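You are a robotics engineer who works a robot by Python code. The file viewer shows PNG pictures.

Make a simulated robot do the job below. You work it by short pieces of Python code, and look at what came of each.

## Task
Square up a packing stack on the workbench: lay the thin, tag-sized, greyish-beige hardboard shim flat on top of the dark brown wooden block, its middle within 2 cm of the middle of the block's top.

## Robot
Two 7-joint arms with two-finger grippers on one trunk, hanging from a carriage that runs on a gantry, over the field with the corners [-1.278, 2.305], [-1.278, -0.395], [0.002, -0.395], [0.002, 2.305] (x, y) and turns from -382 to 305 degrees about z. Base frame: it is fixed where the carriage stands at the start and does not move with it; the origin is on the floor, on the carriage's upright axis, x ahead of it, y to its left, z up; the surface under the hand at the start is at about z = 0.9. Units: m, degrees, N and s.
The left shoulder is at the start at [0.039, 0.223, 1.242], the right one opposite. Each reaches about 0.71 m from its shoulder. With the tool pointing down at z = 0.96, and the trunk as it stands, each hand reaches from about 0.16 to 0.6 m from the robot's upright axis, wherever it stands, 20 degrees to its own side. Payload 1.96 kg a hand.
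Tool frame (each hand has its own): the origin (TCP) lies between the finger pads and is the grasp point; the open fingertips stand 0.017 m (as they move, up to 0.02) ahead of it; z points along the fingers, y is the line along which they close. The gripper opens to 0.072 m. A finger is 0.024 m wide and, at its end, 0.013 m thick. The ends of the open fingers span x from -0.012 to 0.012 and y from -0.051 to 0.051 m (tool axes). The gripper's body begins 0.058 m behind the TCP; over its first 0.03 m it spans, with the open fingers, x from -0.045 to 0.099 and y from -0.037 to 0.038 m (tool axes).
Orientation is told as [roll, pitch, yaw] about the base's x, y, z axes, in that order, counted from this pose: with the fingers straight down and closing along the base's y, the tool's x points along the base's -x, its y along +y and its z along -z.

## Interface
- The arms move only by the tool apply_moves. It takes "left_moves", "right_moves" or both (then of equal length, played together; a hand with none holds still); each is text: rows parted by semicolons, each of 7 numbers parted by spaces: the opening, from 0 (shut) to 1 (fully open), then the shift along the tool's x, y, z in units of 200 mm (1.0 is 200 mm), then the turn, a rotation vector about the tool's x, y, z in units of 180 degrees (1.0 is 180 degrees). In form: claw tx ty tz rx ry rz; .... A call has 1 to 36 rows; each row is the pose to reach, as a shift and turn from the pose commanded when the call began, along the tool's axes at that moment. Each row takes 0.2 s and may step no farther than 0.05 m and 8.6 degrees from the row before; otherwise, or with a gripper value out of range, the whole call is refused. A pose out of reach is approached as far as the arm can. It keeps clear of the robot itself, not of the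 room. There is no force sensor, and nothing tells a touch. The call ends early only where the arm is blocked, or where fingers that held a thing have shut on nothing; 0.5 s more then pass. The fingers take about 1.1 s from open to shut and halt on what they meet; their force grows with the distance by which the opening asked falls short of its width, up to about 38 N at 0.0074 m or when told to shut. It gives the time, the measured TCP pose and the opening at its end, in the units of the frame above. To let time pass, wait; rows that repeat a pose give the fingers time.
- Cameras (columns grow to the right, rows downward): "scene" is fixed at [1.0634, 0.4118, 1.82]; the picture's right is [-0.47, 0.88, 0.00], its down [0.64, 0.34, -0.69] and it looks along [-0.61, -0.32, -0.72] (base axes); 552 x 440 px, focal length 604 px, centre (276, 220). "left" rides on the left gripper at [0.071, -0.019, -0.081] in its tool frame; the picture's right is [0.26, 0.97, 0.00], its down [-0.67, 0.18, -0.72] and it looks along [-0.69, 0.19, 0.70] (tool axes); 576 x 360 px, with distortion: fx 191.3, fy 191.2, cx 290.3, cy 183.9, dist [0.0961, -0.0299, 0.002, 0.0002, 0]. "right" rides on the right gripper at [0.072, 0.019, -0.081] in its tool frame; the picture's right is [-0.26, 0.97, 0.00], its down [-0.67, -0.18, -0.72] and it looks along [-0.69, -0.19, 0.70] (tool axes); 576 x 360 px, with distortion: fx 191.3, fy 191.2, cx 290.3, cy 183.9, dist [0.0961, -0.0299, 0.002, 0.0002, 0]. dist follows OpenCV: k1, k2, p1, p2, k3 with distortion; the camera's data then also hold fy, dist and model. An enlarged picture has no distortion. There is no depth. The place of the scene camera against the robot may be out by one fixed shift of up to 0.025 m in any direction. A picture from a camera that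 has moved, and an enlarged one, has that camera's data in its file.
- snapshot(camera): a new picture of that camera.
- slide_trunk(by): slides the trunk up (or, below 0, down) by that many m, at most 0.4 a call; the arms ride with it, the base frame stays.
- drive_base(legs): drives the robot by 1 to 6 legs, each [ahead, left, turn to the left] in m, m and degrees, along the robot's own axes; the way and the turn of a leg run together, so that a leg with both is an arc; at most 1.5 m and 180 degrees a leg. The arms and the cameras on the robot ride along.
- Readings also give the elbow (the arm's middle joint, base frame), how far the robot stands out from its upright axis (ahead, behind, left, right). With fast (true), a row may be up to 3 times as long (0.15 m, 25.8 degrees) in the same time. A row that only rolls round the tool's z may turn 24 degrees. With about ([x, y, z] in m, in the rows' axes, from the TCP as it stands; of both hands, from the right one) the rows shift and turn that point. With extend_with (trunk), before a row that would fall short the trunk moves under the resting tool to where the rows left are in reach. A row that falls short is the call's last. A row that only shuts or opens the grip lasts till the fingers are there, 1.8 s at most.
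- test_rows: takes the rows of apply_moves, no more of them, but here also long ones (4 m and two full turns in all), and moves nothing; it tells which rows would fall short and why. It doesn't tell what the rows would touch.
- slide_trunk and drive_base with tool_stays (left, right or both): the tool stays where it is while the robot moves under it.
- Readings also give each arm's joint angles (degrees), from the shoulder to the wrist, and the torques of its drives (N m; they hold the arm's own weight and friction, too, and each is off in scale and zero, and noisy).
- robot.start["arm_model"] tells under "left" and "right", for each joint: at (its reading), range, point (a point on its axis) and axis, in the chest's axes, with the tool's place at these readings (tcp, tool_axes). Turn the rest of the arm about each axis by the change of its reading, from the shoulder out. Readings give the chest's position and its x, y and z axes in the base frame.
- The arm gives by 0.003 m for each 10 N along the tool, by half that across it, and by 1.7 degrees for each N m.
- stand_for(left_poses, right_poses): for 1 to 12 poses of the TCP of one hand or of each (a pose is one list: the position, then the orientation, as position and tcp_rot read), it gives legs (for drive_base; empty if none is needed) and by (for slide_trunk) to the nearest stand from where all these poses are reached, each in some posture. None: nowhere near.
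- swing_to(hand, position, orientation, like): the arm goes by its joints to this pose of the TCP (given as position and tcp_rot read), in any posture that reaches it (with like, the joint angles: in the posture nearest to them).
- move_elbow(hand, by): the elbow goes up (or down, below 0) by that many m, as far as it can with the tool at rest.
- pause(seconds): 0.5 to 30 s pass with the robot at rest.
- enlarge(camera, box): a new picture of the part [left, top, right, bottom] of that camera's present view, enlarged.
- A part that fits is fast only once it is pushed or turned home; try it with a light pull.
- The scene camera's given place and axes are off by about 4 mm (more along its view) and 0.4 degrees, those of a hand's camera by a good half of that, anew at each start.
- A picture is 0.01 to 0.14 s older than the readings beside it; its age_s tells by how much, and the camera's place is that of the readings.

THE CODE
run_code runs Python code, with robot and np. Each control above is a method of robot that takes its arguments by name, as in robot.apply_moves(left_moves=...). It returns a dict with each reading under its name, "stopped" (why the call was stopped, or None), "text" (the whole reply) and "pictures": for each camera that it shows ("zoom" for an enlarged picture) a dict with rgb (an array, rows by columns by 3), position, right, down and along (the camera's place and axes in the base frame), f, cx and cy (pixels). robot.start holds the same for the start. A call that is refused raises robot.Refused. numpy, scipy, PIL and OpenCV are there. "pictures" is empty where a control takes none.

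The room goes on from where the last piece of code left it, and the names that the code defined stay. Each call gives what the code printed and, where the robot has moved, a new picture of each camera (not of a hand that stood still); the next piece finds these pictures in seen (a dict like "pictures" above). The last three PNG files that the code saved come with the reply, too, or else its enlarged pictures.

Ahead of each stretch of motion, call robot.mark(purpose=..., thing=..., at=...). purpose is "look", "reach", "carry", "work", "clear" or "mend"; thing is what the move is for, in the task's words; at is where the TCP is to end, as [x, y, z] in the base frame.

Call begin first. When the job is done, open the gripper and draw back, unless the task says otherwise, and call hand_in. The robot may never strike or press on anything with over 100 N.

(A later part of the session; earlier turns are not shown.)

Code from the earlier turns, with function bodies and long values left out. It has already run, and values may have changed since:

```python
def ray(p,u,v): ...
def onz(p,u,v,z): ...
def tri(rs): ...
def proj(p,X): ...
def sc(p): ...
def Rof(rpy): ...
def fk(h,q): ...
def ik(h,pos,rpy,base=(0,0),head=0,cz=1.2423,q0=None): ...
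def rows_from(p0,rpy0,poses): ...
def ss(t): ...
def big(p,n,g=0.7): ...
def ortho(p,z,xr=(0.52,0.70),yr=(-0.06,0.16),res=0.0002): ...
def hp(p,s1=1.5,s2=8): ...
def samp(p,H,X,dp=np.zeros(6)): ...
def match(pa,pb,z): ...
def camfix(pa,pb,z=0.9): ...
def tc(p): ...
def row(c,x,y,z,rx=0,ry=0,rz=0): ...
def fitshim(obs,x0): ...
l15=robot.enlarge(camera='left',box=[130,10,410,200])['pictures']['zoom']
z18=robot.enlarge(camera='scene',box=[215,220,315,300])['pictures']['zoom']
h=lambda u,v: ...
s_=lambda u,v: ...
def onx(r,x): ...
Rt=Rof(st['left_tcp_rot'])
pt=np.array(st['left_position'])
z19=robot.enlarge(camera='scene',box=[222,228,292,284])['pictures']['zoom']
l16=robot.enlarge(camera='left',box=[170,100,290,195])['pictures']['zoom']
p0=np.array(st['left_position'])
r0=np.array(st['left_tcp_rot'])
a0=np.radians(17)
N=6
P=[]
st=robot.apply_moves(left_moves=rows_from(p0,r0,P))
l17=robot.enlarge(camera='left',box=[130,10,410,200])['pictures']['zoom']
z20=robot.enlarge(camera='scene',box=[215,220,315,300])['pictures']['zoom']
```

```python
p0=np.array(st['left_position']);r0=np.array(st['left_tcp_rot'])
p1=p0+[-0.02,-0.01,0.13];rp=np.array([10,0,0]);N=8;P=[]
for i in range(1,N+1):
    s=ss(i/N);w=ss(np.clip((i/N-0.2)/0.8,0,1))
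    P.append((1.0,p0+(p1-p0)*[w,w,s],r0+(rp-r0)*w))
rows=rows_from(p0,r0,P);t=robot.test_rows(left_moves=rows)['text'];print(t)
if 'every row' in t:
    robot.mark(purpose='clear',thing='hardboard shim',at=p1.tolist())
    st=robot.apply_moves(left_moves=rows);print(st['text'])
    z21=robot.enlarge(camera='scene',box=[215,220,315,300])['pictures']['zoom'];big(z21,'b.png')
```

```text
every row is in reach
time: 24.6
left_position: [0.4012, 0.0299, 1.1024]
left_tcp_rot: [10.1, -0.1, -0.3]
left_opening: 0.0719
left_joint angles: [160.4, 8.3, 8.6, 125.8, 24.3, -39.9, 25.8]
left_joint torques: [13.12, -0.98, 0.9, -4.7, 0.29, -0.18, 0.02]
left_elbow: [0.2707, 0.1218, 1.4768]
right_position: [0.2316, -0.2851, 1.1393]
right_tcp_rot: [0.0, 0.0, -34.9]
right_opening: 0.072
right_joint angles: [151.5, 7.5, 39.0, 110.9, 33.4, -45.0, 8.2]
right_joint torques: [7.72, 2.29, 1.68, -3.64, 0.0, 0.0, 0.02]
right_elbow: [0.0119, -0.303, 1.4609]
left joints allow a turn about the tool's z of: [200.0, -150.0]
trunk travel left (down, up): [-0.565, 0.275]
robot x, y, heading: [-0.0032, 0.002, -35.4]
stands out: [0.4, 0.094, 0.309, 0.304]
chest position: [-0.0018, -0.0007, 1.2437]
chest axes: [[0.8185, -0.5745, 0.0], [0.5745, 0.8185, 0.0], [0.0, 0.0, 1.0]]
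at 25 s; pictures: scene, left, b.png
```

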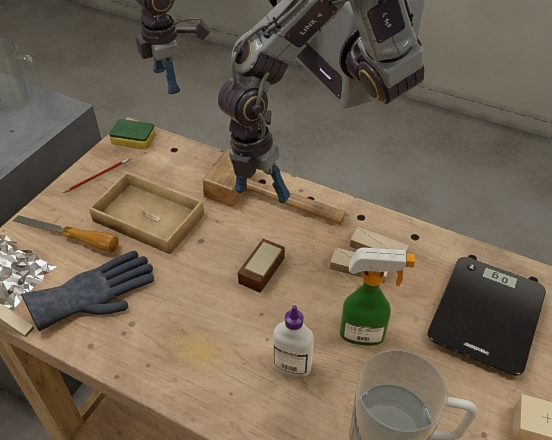

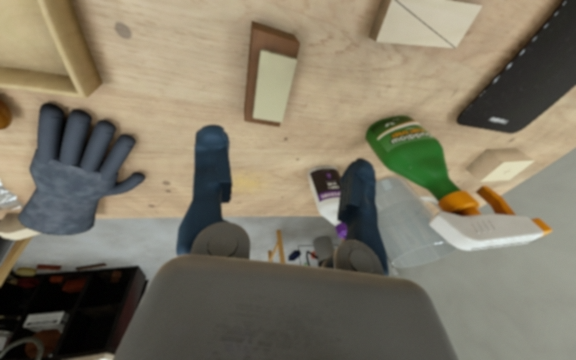

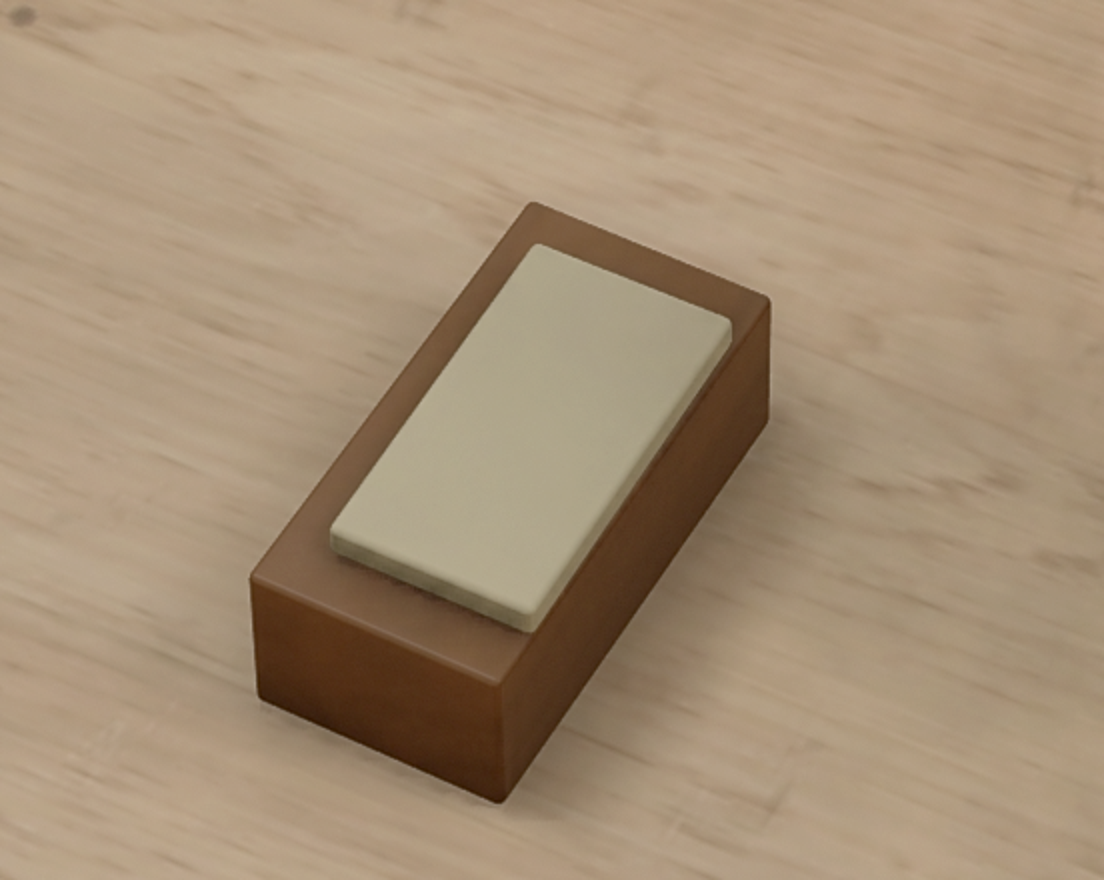

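```python
B=np.array([onz(sc(z21),u/2,v/2,0.933) for u,v in ((530,200),(772,298),(500,684),(249,577))])
S=np.array([onz(sc(z21),u/2,v/2,0.939) for u,v in ((536,242),(733,319),(530,613),(329,531))])
print(B.mean(0),S.mean(0),np.linalg.norm((B.mean(0)-S.mean(0))[:2]))
for q in (B,S):
    d=q[2]+q[3]-q[0]-q[1];print(np.degrees(np.arctan2(d[1],d[0])))
```

```text
[0.4254 0.0372 0.933 ] [0.4261 0.0412 0.939 ] 0.004115088878306214
-0.513389134494858
0.18019849951123834
at 25 s; pictures: none, as the robot has not moved
```

Request:
hand_in()

```text
Handed in.
```

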